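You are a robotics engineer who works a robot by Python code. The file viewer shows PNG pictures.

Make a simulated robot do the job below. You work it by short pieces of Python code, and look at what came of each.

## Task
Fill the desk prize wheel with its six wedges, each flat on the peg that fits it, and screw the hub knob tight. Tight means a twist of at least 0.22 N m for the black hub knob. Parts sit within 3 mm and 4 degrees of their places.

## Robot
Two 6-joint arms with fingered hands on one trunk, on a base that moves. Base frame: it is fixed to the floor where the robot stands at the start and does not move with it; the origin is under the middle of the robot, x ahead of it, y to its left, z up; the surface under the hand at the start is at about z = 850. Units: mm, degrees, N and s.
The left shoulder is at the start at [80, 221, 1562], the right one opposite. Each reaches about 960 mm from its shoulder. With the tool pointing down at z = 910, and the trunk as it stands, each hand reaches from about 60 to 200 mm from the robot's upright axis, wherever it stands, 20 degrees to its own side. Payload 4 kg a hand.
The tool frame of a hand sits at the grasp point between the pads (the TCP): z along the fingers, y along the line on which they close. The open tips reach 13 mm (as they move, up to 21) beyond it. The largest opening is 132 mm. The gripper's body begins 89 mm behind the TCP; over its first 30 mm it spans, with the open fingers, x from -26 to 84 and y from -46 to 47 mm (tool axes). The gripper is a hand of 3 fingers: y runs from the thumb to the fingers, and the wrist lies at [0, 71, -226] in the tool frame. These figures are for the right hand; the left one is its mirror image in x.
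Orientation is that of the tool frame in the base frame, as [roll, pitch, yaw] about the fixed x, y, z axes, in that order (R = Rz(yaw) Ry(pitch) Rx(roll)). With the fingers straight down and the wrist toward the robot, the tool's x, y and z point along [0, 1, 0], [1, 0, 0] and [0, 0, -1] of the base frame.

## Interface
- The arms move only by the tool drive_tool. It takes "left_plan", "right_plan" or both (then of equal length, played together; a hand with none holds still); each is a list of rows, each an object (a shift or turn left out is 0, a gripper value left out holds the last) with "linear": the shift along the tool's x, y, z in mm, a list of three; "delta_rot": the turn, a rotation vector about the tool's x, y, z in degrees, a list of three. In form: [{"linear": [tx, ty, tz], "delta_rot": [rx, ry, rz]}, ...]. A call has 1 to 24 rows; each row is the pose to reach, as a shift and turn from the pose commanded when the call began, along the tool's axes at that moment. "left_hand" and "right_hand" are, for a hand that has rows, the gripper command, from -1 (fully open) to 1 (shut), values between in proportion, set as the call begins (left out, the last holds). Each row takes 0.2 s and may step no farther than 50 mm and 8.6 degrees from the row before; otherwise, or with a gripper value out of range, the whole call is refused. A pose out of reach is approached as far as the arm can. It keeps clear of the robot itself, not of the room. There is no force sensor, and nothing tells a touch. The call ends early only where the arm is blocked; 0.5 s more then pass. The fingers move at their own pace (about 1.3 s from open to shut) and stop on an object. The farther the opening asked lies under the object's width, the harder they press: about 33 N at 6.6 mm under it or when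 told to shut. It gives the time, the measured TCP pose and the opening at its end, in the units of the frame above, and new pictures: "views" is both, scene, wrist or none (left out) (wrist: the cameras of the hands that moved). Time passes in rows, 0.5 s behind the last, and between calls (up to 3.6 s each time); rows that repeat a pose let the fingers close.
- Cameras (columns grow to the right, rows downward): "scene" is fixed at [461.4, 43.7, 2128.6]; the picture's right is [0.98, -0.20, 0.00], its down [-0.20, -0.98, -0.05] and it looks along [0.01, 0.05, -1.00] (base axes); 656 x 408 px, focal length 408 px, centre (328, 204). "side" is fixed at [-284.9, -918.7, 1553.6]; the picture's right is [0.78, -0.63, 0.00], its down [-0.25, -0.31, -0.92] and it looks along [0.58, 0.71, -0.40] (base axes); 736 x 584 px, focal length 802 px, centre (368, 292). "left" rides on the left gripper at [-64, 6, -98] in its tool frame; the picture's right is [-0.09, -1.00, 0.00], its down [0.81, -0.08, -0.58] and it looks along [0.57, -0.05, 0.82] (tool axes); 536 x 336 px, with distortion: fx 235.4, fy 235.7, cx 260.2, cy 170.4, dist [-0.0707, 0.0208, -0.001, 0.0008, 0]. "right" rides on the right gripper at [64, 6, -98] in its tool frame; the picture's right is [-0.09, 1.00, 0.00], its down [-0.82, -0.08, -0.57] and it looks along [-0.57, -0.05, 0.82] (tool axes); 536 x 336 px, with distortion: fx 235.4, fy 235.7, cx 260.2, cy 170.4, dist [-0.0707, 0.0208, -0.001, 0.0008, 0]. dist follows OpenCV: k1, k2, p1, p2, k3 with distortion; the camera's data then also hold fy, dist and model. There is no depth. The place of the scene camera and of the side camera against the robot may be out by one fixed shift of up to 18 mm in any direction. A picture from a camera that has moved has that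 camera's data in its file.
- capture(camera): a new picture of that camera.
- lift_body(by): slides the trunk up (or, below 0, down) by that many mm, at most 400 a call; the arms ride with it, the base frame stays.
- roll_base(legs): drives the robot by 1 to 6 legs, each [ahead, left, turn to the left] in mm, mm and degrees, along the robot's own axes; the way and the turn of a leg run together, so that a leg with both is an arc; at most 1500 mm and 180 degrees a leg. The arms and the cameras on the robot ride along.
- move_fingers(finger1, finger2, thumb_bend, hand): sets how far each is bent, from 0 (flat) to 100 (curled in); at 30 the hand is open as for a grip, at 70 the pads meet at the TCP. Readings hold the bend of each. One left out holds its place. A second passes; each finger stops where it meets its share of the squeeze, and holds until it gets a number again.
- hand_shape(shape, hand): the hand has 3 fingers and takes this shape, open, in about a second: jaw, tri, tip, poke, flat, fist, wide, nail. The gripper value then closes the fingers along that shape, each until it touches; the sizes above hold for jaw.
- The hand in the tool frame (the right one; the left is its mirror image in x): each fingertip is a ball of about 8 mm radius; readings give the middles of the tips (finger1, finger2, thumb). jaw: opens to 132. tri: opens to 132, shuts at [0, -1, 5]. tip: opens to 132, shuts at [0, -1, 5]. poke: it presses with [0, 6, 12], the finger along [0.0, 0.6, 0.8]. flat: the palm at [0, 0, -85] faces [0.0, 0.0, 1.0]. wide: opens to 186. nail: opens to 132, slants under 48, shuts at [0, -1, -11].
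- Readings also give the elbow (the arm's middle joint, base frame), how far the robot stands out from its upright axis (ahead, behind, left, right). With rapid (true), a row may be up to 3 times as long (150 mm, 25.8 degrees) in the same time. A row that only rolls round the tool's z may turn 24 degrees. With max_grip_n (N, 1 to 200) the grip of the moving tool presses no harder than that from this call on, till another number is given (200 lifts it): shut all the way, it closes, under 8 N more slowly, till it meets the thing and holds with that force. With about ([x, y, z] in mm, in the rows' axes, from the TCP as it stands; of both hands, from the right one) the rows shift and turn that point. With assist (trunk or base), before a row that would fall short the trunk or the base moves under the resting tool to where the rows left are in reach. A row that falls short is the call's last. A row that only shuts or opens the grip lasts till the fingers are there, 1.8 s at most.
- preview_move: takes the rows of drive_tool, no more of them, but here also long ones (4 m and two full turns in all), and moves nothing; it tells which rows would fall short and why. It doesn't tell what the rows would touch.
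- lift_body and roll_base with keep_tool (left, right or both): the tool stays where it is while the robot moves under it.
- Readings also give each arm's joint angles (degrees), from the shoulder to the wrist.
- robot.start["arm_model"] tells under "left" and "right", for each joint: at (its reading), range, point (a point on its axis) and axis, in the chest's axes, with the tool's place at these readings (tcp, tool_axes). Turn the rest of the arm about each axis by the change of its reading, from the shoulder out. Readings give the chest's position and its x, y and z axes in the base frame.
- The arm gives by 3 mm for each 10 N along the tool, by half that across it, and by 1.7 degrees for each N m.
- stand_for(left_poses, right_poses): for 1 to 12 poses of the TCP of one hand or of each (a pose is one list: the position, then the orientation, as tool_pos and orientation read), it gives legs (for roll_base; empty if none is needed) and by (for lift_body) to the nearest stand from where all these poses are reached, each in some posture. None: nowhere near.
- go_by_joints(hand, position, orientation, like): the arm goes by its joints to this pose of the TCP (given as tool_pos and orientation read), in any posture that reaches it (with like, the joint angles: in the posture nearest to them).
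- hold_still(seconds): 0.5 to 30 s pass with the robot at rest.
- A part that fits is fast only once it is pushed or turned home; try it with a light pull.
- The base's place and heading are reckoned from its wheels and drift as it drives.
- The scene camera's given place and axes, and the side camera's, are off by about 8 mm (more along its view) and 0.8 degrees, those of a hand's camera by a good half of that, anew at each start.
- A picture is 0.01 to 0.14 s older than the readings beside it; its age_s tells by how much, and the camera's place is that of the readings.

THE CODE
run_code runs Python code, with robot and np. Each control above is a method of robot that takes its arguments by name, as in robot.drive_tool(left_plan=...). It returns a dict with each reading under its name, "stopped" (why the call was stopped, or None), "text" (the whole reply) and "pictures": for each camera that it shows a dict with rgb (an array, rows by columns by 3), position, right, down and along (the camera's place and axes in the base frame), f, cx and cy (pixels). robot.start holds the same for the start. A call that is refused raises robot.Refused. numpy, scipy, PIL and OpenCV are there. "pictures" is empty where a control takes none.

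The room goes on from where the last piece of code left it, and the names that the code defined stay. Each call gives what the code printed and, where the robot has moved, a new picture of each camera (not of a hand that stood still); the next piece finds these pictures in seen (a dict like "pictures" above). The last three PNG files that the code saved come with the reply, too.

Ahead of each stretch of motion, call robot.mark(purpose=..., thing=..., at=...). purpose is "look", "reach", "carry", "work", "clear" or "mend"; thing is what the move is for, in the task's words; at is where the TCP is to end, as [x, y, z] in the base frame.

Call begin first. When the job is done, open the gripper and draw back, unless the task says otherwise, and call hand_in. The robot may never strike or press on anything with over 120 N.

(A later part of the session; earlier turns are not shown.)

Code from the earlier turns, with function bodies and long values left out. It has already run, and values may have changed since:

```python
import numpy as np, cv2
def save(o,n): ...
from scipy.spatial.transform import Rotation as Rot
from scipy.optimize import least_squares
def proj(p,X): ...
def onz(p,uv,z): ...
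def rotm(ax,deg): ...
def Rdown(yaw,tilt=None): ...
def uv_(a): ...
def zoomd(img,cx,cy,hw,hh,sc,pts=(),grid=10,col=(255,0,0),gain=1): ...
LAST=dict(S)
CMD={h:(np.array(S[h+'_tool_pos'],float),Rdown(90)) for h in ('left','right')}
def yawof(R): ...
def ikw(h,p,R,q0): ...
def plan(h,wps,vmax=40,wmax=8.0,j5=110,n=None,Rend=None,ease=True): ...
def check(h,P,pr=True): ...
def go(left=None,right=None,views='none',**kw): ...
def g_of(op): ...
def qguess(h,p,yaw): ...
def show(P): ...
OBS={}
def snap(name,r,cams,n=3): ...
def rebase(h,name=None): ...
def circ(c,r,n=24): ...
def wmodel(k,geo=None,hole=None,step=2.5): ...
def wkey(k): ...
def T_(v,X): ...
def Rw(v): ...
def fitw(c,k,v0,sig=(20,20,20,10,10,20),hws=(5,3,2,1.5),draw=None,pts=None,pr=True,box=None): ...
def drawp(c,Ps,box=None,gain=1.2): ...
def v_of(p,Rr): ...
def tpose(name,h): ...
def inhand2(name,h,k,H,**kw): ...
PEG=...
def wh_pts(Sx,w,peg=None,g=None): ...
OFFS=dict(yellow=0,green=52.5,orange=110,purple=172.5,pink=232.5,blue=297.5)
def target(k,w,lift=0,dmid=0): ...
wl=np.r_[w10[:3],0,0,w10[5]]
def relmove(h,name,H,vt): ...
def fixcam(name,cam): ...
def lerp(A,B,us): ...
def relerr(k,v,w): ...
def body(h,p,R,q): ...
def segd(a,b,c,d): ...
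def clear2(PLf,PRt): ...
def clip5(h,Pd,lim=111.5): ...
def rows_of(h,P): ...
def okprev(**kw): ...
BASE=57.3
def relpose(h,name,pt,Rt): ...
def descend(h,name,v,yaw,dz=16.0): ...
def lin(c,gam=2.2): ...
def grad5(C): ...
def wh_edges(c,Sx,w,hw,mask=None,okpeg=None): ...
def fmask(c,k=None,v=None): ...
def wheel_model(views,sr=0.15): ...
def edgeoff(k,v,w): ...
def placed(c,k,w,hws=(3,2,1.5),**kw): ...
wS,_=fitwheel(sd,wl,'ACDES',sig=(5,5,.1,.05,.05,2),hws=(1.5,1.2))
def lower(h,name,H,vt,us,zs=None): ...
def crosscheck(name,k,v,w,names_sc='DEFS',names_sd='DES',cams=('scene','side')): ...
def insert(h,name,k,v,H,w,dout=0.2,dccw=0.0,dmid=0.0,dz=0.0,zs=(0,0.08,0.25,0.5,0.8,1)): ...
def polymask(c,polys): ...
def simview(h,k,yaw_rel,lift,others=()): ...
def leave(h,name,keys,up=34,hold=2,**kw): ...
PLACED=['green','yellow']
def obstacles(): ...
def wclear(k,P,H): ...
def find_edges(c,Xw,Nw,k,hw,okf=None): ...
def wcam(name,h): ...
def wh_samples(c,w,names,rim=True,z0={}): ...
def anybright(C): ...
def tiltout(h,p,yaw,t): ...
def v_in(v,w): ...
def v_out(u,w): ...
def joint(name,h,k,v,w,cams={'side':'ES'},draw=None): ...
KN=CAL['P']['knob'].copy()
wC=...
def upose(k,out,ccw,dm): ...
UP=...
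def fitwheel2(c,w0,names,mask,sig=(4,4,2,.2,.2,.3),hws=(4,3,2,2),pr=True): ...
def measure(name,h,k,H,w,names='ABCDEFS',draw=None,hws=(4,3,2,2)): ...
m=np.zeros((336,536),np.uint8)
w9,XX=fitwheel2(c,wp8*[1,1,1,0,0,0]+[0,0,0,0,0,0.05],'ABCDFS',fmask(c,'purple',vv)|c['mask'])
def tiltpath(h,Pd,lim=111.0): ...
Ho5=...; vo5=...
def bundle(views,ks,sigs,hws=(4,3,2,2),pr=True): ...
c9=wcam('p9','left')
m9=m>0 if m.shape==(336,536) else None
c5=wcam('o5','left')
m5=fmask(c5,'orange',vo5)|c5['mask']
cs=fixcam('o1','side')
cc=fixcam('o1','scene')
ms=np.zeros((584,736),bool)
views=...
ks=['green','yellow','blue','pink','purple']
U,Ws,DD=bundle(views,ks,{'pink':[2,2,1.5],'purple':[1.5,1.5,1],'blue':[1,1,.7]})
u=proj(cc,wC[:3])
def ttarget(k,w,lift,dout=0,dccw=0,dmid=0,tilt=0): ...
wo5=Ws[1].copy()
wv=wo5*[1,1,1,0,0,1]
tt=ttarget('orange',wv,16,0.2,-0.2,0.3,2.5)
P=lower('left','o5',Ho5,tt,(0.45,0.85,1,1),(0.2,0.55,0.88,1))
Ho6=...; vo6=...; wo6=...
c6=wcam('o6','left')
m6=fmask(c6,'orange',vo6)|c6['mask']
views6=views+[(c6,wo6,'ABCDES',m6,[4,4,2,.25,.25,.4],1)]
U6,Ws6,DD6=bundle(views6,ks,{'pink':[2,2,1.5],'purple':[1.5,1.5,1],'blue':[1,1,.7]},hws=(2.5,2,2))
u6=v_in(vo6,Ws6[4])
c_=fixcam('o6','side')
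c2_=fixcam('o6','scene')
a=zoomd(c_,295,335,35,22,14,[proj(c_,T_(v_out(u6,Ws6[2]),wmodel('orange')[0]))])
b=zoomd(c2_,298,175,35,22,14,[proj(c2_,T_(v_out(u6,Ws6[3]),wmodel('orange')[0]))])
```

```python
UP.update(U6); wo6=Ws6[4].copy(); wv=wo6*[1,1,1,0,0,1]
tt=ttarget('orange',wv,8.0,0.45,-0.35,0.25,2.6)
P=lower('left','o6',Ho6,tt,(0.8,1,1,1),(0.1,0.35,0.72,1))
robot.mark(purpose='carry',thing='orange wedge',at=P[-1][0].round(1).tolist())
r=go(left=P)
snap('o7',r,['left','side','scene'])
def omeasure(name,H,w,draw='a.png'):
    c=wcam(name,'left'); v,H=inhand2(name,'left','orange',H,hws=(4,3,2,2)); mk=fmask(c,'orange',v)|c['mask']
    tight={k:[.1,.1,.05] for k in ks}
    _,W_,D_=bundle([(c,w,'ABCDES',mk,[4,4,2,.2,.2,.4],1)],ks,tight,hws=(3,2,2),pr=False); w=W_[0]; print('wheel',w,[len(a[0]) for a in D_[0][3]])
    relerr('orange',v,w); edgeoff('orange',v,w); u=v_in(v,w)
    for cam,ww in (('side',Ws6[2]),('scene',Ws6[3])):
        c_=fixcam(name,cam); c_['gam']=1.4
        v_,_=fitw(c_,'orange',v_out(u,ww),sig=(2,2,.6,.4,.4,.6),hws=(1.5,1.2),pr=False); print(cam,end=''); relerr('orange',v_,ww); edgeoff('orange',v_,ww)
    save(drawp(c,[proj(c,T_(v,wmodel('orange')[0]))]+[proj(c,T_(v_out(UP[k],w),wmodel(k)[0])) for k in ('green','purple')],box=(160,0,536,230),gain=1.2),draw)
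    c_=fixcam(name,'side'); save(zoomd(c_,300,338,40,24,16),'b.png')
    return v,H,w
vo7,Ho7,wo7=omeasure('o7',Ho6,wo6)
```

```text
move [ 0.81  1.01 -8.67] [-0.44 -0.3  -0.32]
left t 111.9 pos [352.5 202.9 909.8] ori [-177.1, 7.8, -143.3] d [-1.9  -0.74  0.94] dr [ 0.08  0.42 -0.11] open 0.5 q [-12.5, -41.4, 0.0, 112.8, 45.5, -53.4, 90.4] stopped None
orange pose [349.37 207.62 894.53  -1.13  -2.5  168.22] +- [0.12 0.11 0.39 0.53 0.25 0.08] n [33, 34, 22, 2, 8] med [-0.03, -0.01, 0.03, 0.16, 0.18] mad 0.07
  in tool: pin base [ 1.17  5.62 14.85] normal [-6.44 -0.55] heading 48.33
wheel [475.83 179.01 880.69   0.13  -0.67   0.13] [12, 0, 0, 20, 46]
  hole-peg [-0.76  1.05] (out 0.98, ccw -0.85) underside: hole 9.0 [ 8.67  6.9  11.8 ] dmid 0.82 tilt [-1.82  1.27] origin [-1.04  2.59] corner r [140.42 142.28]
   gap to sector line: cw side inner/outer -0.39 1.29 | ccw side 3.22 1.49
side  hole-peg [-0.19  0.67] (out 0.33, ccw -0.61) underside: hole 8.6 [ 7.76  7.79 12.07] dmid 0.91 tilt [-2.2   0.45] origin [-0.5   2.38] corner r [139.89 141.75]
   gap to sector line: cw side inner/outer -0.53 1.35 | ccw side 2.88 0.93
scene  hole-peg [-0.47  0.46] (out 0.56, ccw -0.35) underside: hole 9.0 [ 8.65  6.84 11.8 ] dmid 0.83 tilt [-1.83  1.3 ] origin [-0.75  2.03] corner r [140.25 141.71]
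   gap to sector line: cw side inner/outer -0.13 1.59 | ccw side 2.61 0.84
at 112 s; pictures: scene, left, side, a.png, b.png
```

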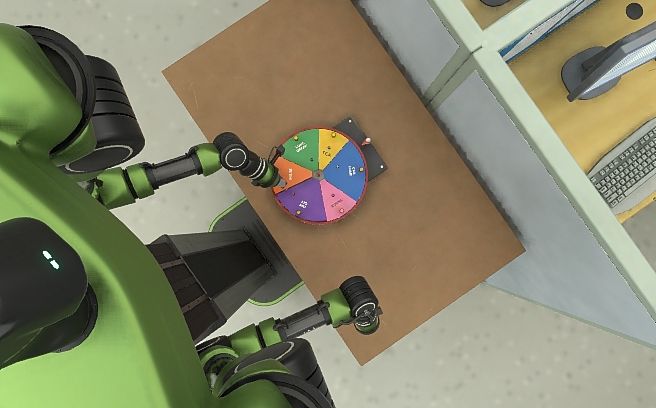

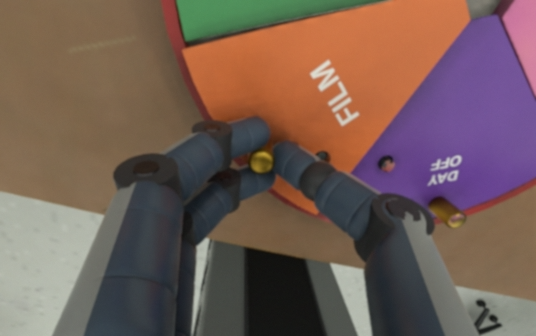

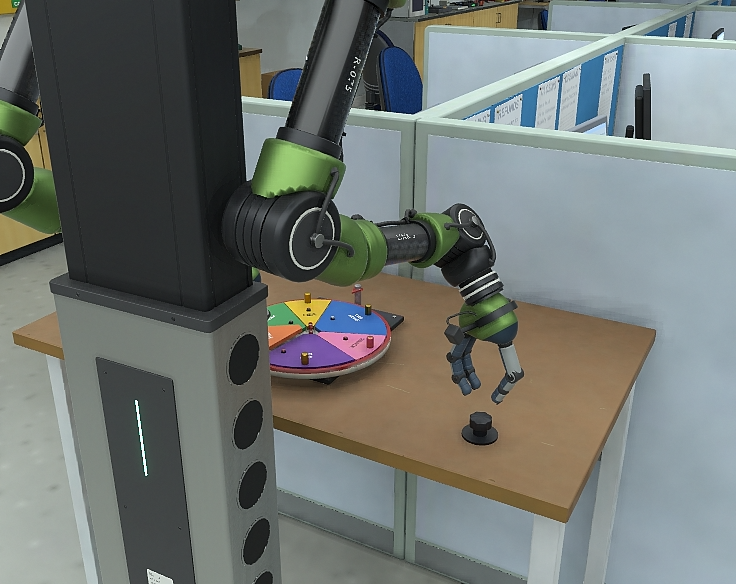

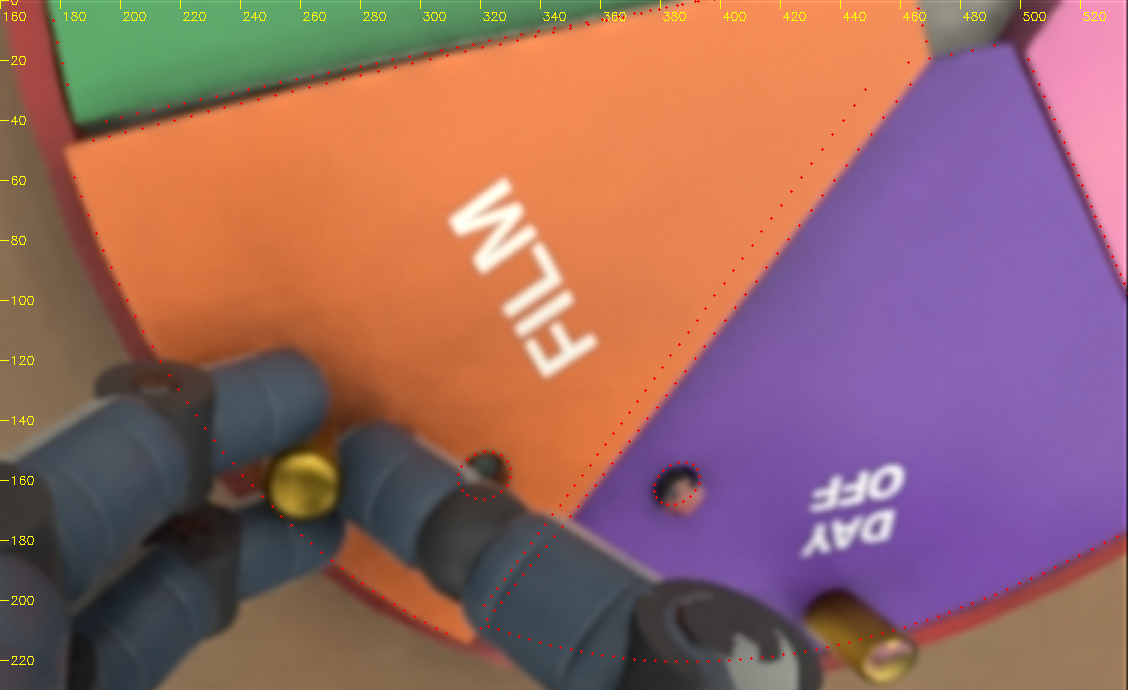

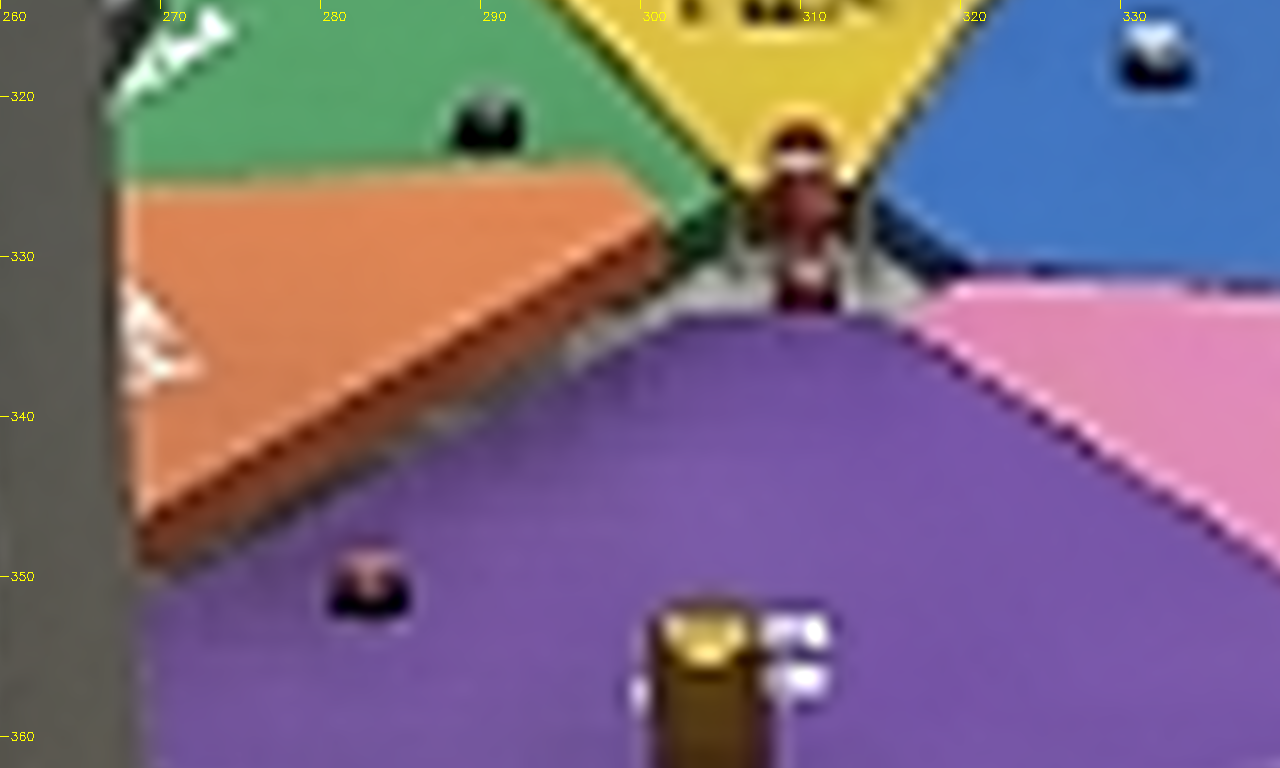

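```python
wv=wo7*[1,1,1,0,0,1]
# fused estimate of the present pose: shift the wheel estimate so that the relative pose is the mean of the three cameras
m_=BASE+OFFS['orange']
ur=v_in(vo7,wv); relerr('orange',vo7,wv)
K=wkey('orange'); hl=(T_(vo7,K['hole'])-wv[:3])@Rw(wv); pg=PEG['F'][0]*uv_(PEG['F'][1])
want=np.r_[pg+0.65*uv_(m_)-0.6*uv_(m_+90),8.8+7.5]
wv[:3]+=Rw(wv)@(hl-want); relerr('orange',vo7,wv)
P=[]
for lift,tl in ((8.2,2.6),(6.2,2.6),(3.6,2.4),(1.4,1.4),(-0.4,0.2),(-1.2,-0.3)):
    P.append(relmove('left','o7',Ho7,ttarget('orange',wv,lift,0.1,-0.05,0.25,tl)))
for p,R in P: print(p-CMD['left'][0],np.degrees(Rot.from_matrix(R@CMD['left'][1].T).as_rotvec()))
if okprev(left=P):
    robot.mark(purpose='carry',thing='orange wedge',at=P[-1][0].round(1).tolist())
    r=go(left=P)
    snap('o8',r,['left','side','scene'])
    vo8,Ho8,wo8=omeasure('o8',Ho7,wo7*[1,1,1,0,0,1])
```

```text
hole-peg [-0.95  1.01] (out 1.15, ccw -0.78) underside: hole 7.7 [ 6.99  5.77 11.56] dmid 0.81 tilt [-2.49  1.14] origin [-1.27  2.54] corner r [140.61 142.39]
  hole-peg [-0.5   0.73] (out 0.65, ccw -0.60) underside: hole 8.8 [ 8.09  6.87 12.66] dmid 0.81 tilt [-2.49  1.14] origin [-0.83  2.26] corner r [140.23 141.87]
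[ 0.48 -0.63 -0.35] [ 0.59 -0.05 -0.53]
[ 0.48 -0.63 -2.35] [ 0.59 -0.05 -0.53]
[ 0.54 -0.64 -4.88] [ 0.64  0.15 -0.53]
[ 0.85 -0.71 -6.73] [ 0.85  1.12 -0.53]
[ 1.22 -0.79 -8.11] [ 1.1   2.3  -0.54]
[ 1.38 -0.83 -8.74] [ 1.21  2.78 -0.54]
left t 113.7 pos [355.2 202.3 902.3] ori [-179.4, 6.5, -144.1] d [-0.58 -0.51  2.18] dr [-0.06  0.03 -0.07] open 0.6 q [-16.5, -39.6, 0.0, 111.5, 41.5, -52.8, 96.2] stopped None
orange pose [351.04 207.3  887.2   -0.48  -0.1  167.93] +- [0.16 0.14 0.43 0.58 0.28 0.08] n [33, 33, 22, 2, 8] med [-0.0, -0.0, 0.04, -0.06, -0.02] mad 0.05
  in tool: pin base [ 1.34  5.7  14.99] normal [-6.74 -0.1 ] heading 48.10
wheel [476.83 179.13 880.37   0.01   0.1    0.06] [29, 0, 0, 0, 42]
  hole-peg [-0.43  0.33] (out 0.49, ccw -0.23) underside: hole -0.6 [-0.45 -1.33 -0.27] dmid 0.57 tilt [-0.2   0.49] origin [-0.63  1.4 ] corner r [140.33 141.35]
   gap to sector line: cw side inner/outer 0.23 1.43 | ccw side 2.06 0.86
side  hole-peg [0.87 1.05] (out -0.62, ccw -1.21) underside: hole -0.5 [-0.32 -1.17 -0.26] dmid 0.23 tilt [-0.13  0.46] origin [0.68 1.48] corner r [139.03 140.36]
   gap to sector line: cw side inner/outer -0.76 -0.27 | ccw side 1.97 1.48
scene  hole-peg [-0.06  0.26] (out 0.12, ccw -0.24) underside: hole -0.6 [-0.44 -1.35 -0.3 ] dmid 0.50 tilt [-0.18  0.5 ] origin [-0.27  1.18] corner r [140.01 140.92]
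   gap to sector line: cw side inner/outer 0.14 1.19 | ccw side 1.80 0.75
at 114 s; pictures: scene, left, side, a.png, b.png
```

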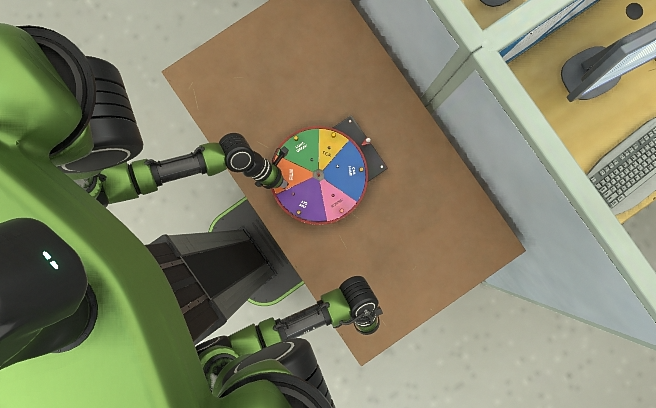

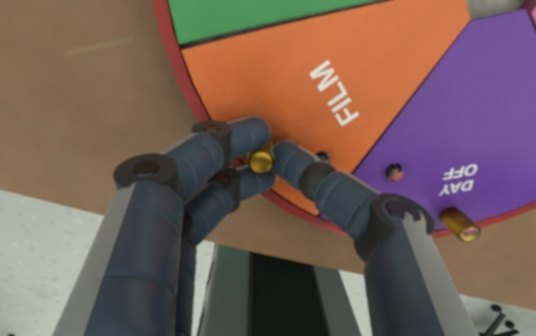

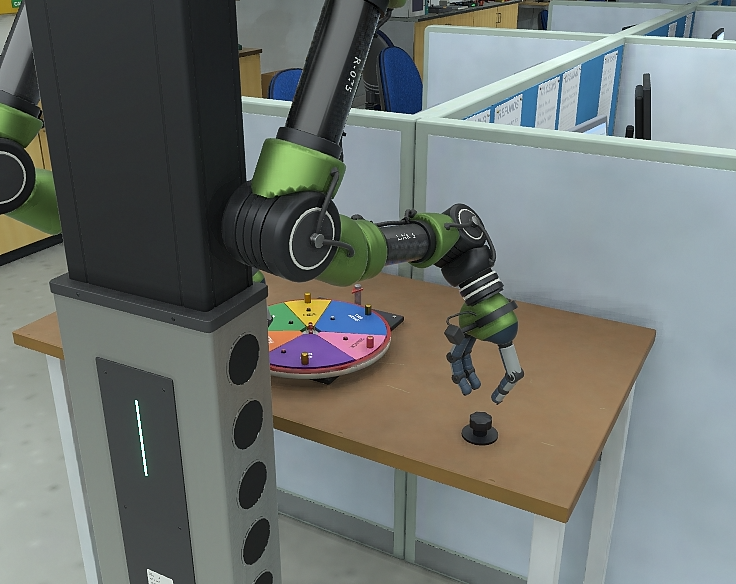

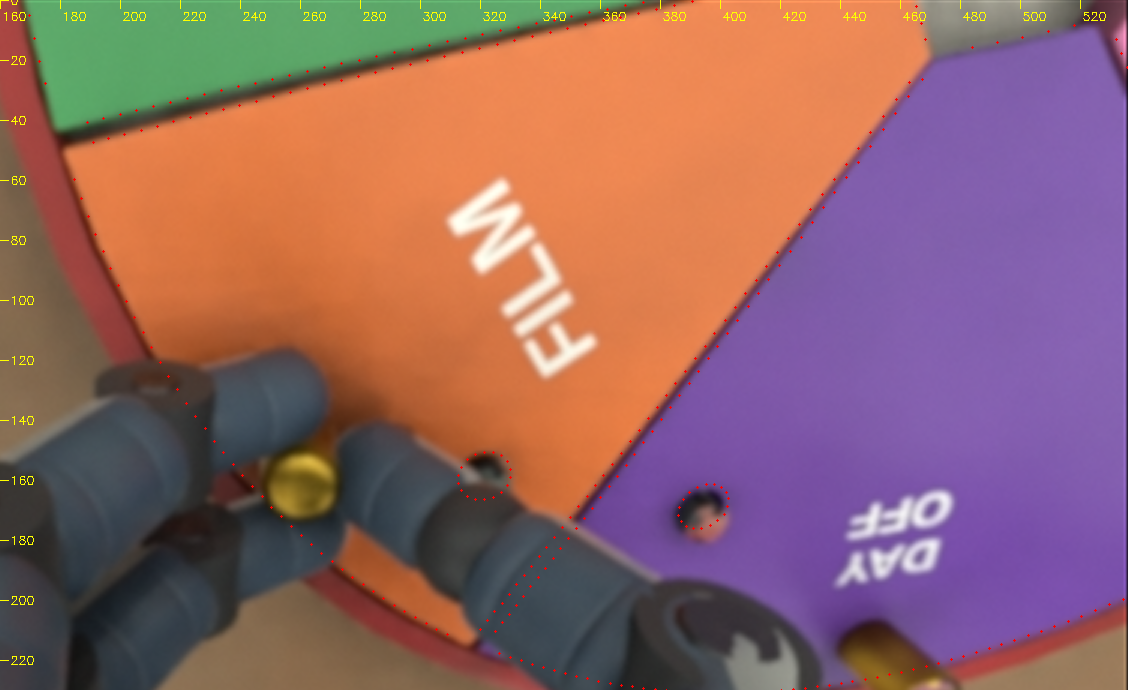

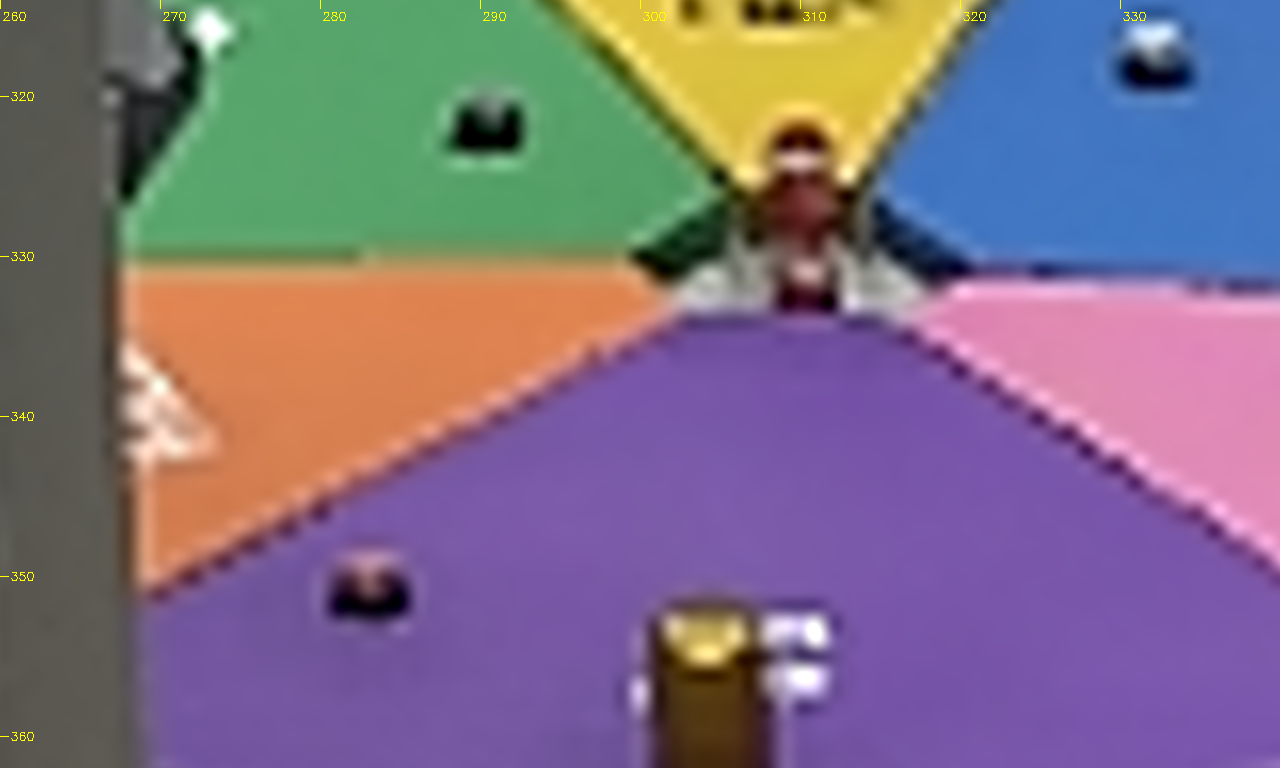

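```python
PLACED.append('orange'); UP['orange']=upose('orange',0.3,-0.3,0.5)
snap('n0',LAST,['right','side','scene'])
rebase('right','n0'); print(CMD['right'][0],yawof(CMD['right'][1]))
hub=np.array([474.8,179.8,915.])
for yaw in range(-20,-151,-10):
    q,e=ikw('right',hub,Rdown(yaw),qguess('right',hub,yaw)); print(yaw,q.round(),round(e,1))
Pc=plan('right',[(514,-205,960,-170),(505,-30,965,-100),(480,160,950,-35),(*hub,-27)],vmax=45)
check('right',Pc); show(Pc)
Pr=[(hub,Rdown(y)) for y in (-45,-60,-75,-90,-105,-120,-130,-138)]
Pt=Pc[1::2]+[Pc[-1]]+Pr
print(len(Pt)); r_=robot.preview_move(right_plan=rows_of('right',Pt)); print(r_['text'])
clear2([CMD['left']],Pt)
c=wcam('n0','right'); save(zoomd(c,259,115,70,55,10,gain=2.0),'a.png')
c=fixcam('n0','side'); save(zoomd(c,480,425,32,26,20,gain=2.0),'b.png'); print(KN)
```

```text
[ 512.68 -217.77  932.77] -171.75961973241346
-20 [ -49.  -12.   97.   -3.  -46. -176.] 0.0
-30 [ -52.  -11.   97.  -13.  -48. -159.] 0.0
-40 [ -54.  -11.   97.  -22.  -52. -144.] 0.0
-50 [ -56.  -10.   96.  -29.  -57. -131.] 0.0
-60 [ -57.   -8.   94.  -34.  -63. -120.] 0.0
-70 [ -59.   -7.   93.  -37.  -70. -110.] 0.0
-80 [ -59.   -5.   91.  -39.  -76. -101.] 0.0
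-90 [-60.  -3.  89. -40. -83. -93.] 0.0
-100 [-60.  -1.  87. -40. -89. -85.] 0.0
-110 [-60.   1.  85. -39. -95. -77.] 0.0
-120 [ -59.    3.   83.  -37. -101.  -70.] 0.0
-130 [ -58.    4.   81.  -35. -106.  -62.] 0.0
-140 [ -57.    6.   79.  -31. -111.  -54.] 0.0
-150 [ -56.    7.   77.  -27. -115.  -45.] 0.0
right 20 rows; qmin [ -51.  -37.   97.  -40.  -92. -164.] qmax [  9. -11. 122. -10. -47. -80.] err 0.0 tilt 0.3 end [ -51.  -11.   97.  -10.  -47. -164.] dq [11.  3.  6.  5.  5.  9.]
513,-209,955 y-170 t0 | 513,-179,962 y-163 t0 | 512,-158,963 y-155 t0 | 511,-139,963 y-147 t0 | 510,-121,964 y-139 t0 | 509,-104,964 y-131 t0 | 508,-86,964 y-123 t0 | 507,-68,964 y-115 t0 | 506,-49,964 y-107 t0 | 504,-28,964 y-99 t0 | 503,-6,964 y-91 t0 | 500,16,964 y-83 t0 | 498,39,963 y-75 t0 | 495,63,962 y-67 t0 | 491,88,960 y-59 t0 | 488,111,958 y-51 t0 | 484,135,955 y-44 t0 | 480,157,950 y-36 t0 | 476,173,929 y-29 t0 | 474,179,915 y-27 t0
19
every row is in reach
right fingertips at the last pose, as now bent (base frame): [[453.0, 191.0, 910.0], [471.0, 206.0, 910.0], [494.0, 163.0, 911.0]]
arm gap [266, 232, 206, 185, 164, 128, 90, 56, 29, 16, 16, 16, 15, 2, -6, -9, -5, 1, 7] max u (partition at 660) 290
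[ 514.29 -216.28  881.82]
at 114 s; pictures: scene, side, a.png, b.png
```

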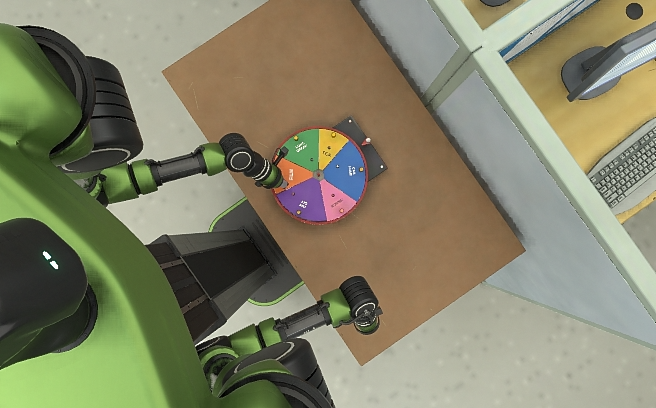

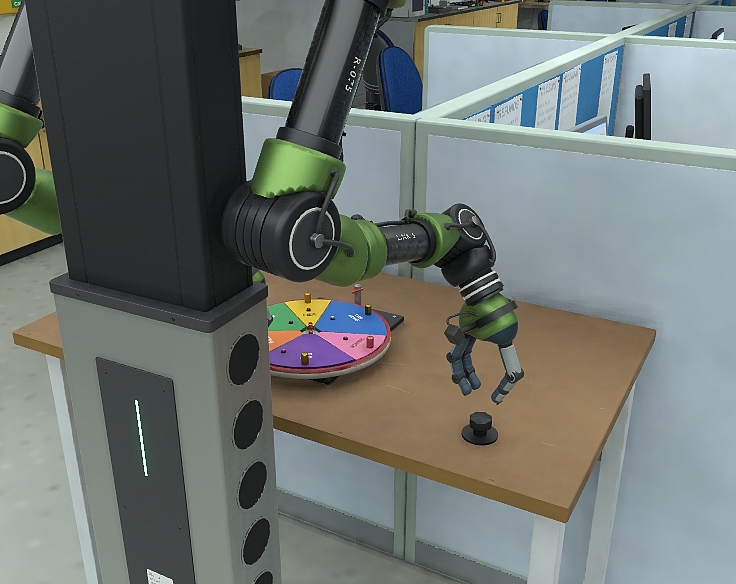

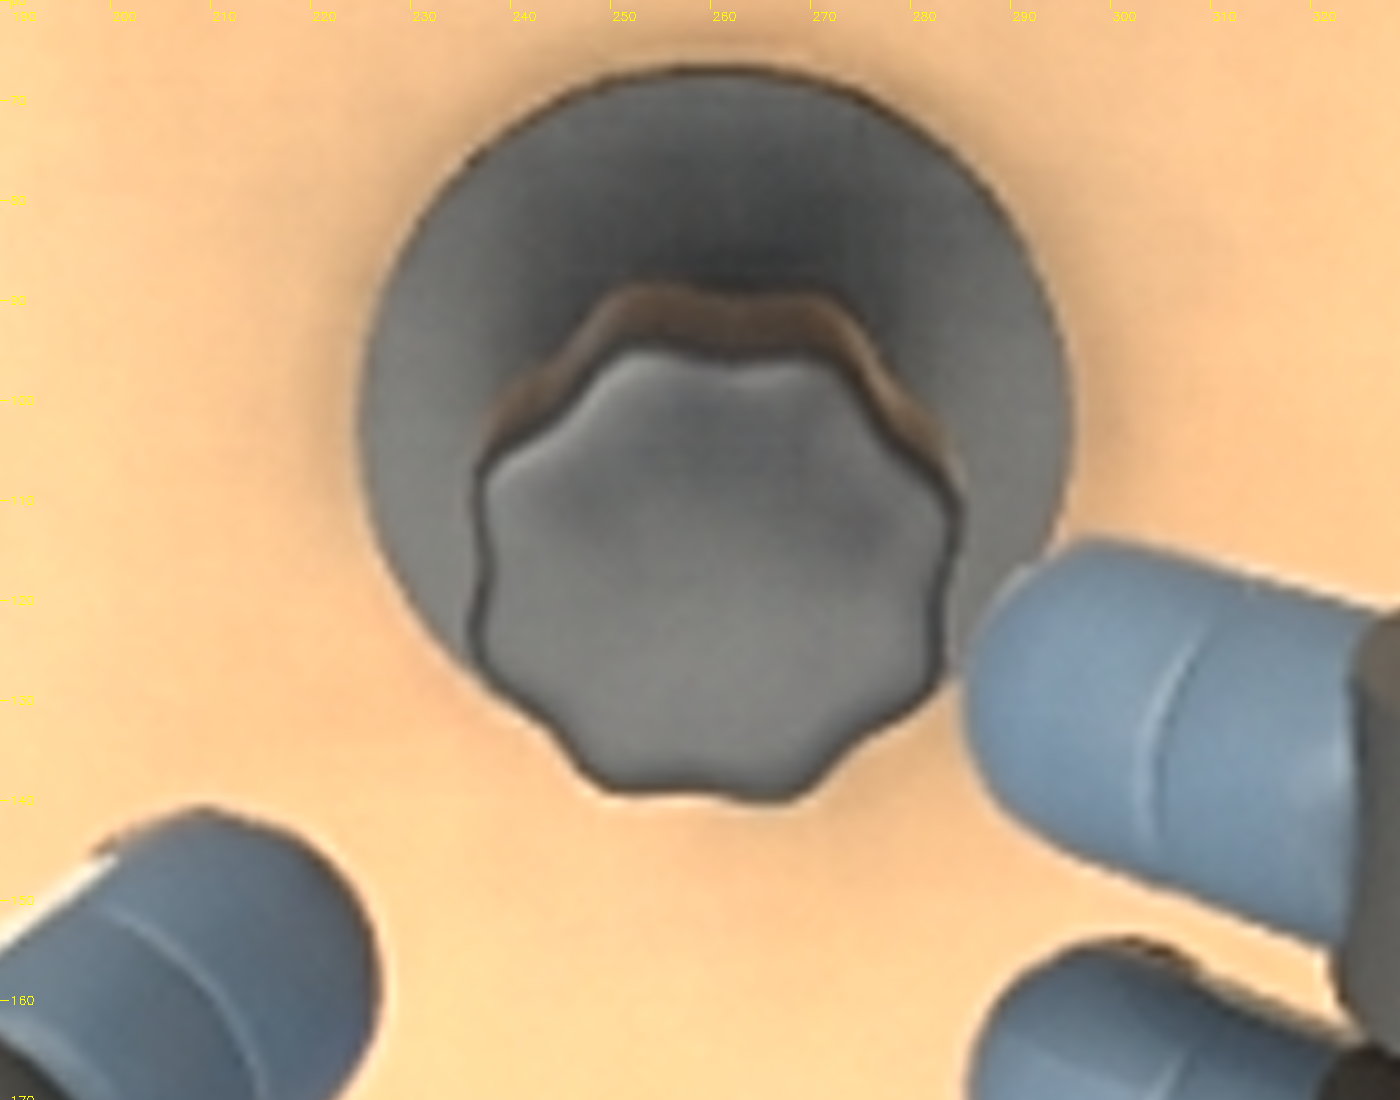

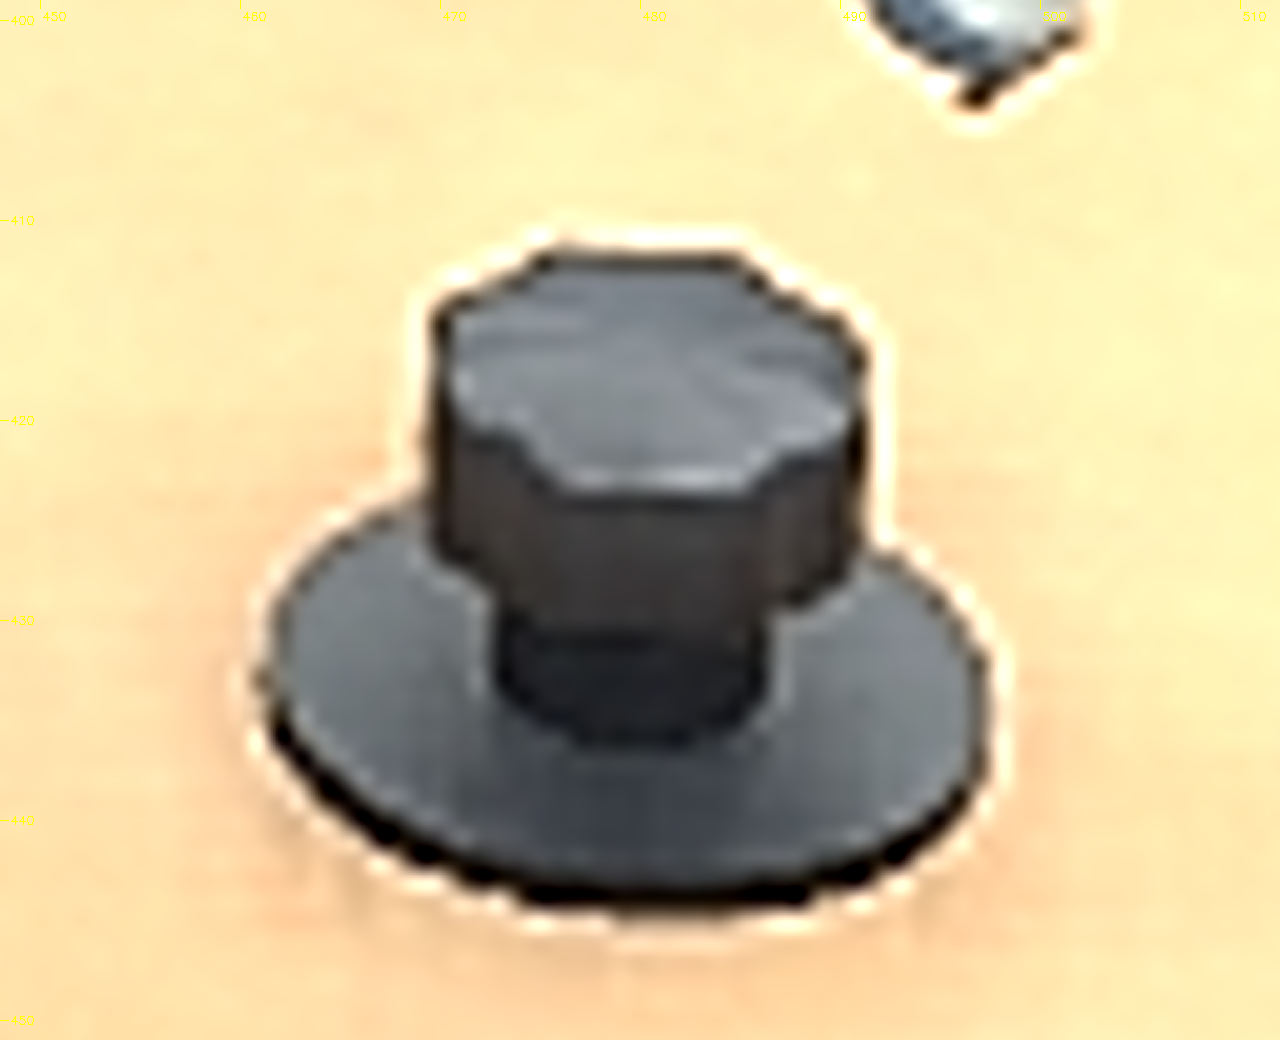

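```python
dirL=(CMD['left'][0]-hub)[:2]; dirL/=np.linalg.norm(dirL)
for yaw in (-27,-60,-90,-105,-120,-138):
    pre=Pc[1::2]+[Pc[-1]]+[(hub,Rdown(y)) for y in np.linspace(-27,yaw,4)[1:]]
    ds=[5,10,15,20,25,30,40,50,70]
    Pt=pre+[(hub+np.r_[dirL*d,0],Rdown(yaw)) for d in ds]
    r_=robot.preview_move(right_plan=rows_of('right',Pt)); print(yaw,len(pre),r_['text'][:330].replace('\n',' | '))
```

```text
-27 14 every row is in reach | right fingertips at the last pose, as now bent (base frame): [[409.0, 167.0, 910.0], [388.0, 179.0, 911.0], [420.0, 216.0, 912.0]]
-60 14 every row is in reach | right fingertips at the last pose, as now bent (base frame): [[394.0, 172.0, 911.0], [383.0, 193.0, 911.0], [430.0, 206.0, 911.0]]
-90 14 right hand would fall short: row 22, 23 (row 22: the arm would meet the other arm; short by 6.0 mm and 0.0 degrees; the last pose is in reach with the trunk moved by -50.0 mm; with assist the robot looks for a place from which the rows are in reach) | right fingertips at the last pose, as now bent (base frame): [[385.0, 182.0, 911
-105 14 right hand would fall short: row 22, 23 (row 22: the arm would meet the other arm; short by 13.0 mm and 0.0 degrees; the last pose is in reach with the trunk moved by -50.0 mm; with assist the robot looks for a place from which the rows are in reach) | right fingertips at the last pose, as now bent (base frame): [[383.0, 189.0, 91
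-120 14 right hand would fall short: row 22, 23 (row 22: the arm would meet the other arm; short by 9.0 mm and 0.0 degrees; the last pose is in reach with the trunk moved by -50.0 mm; with assist the robot looks for a place from which the rows are in reach) | right fingertips at the last pose, as now bent (base frame): [[382.0, 196.0, 911
-138 14 right hand would fall short: row 23 (row 23: the arm would meet the other arm; short by 14.0 mm and 0.0 degrees; no clear posture reaches the last pose from here; it does with the base 0.0 mm ahead and 100.0 to the left; it does with the tool turned by [1.0, 15.0, 0.0] degrees about the base axes; with assist the robot looks for
at 114 s; pictures: scene, side
```

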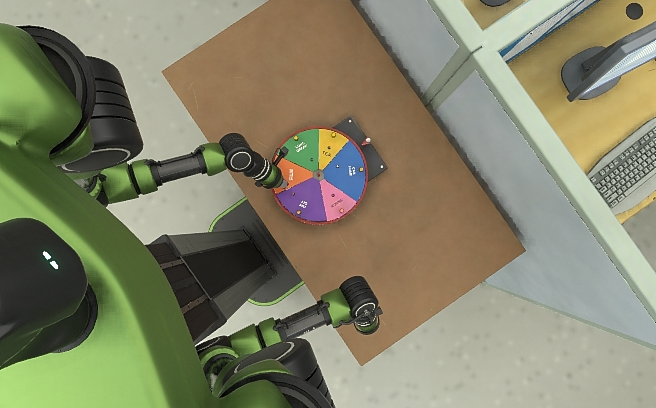

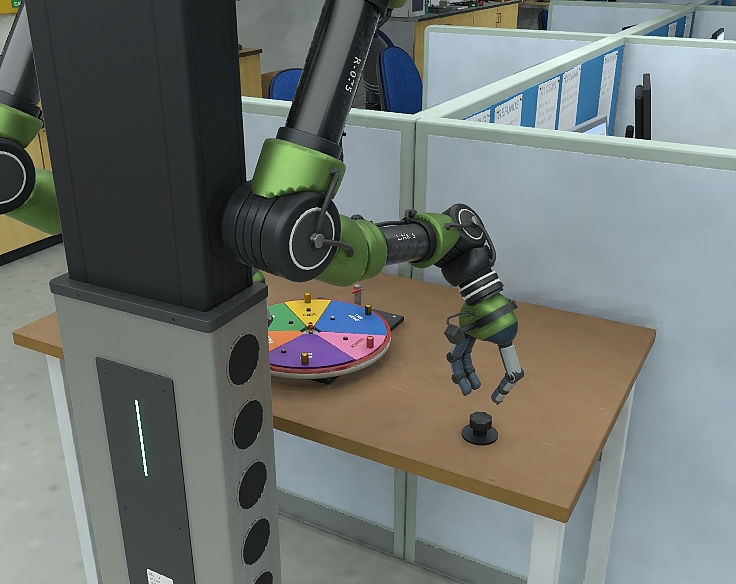

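```python
c=wcam('n0','right'); cs=fixcam('n0','side')
lob=np.array([(252,93.8),(272,94.3),(285.3,109.8),(283.3,128),(267.5,140.3),(249,139.8),(235.8,125),(236.5,106.5)])
for z in (880,882,884):
    X=np.array([onz(c,u,z) for u in lob]); ce=X.mean(0); print(z,ce,np.linalg.norm(X-ce,axis=1).round(1),np.degrees(np.arctan2(*(X-ce)[:,1::-1].T)).round()%45,'side px',proj(cs,ce))
fl=np.array([(224.7,102),(296.5,102),(227.5,87),(292.3,85),(235,76),(285,76.3),(229,118),(294.7,113)])
for z in (853,855):
    X=np.array([onz(c,u,z) for u in fl]); s=least_squares(lambda p:np.linalg.norm(X[:,:2]-p[:2],axis=1)-p[2],[514,-216,28]); print(z,s.x,s.fun.round(1))
```

```text
880 [ 512.64 -216.01  880.  ] [17.5 18.1 18.  18.  18.2 18.8 18.  17.9] [21. 23. 22. 23. 20. 22. 20. 21.] side px [479.37 418.6 ]
882 [ 511.81 -216.04  882.  ] [17.3 17.9 17.8 17.8 17.9 18.6 17.7 17.6] [21. 23. 22. 23. 20. 22. 20. 21.] side px [479.08 417.68]
884 [ 510.97 -216.07  884.  ] [17.1 17.7 17.5 17.6 17.7 18.4 17.5 17.4] [21. 23. 22. 23. 20. 22. 20. 21.] side px [478.79 416.76]
853 [ 512.37 -215.95   28.22] [-0.1  0.   0.1 -0.   0.3 -0.3 -0.1  0.2]
855 [ 511.67 -215.98   27.91] [-0.1  0.   0.1 -0.   0.3 -0.3 -0.1  0.2]
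at 114 s; pictures: none, as the robot has not moved
```

```python
KC=np.array([511.8,-216.0,882.0]); YK=-177
OBS['n0']['cmd']['right']=CMD['right']
Rk=Rdown(YK); pt=np.r_[KC[:2]-1.2*Rk[:2,1],879.5]
G=relpose('right','n0',pt,Rk); A=CMD['right']
P=lerp(A,G,(0.25,0.6,0.9,1,1,1)); zs=A[0][2]+(G[0][2]-A[0][2])*np.array([0.08,0.25,0.5,0.76,0.93,1])
P=[(np.r_[p[:2],z],R) for (p,R),z in zip(P,zs)]
if okprev(right=P):
    robot.mark(purpose='reach',thing='hub knob',at=P[-1][0].round(1).tolist())
    r=go(right=P,right_hand=g_of(52))
    snap('n1',r,['right','side'])
    c=wcam('n1','right'); p,R=tpose('n1','right')
    save(zoomd(c,262,160,90,75,7,[proj(c,circ(KC,17.7)),proj(c,circ(KC-[0,0,27],28))],gain=1.8),'a.png')
    print(R.T@(KC-p),r['right_fingertips'])
```

```text
right t 116.0 pos [ 511.7 -217.7  880.4] ori [-180.0, -0.1, -177.0] d [-0.16 -0.5   0.9 ] dr [-0.01  0.1   0.  ] open 51.3 q [13.8, -32.3, 0.0, 105.0, -40.2, -81.1, -73.7] stopped None
[ 0.62  0.15 -1.82] [[11.4, 34.0, 5.4], [-12.1, 34.0, 5.0], [0.9, -34.8, 4.5]]
at 116 s; pictures: scene, right, side, a.png
```

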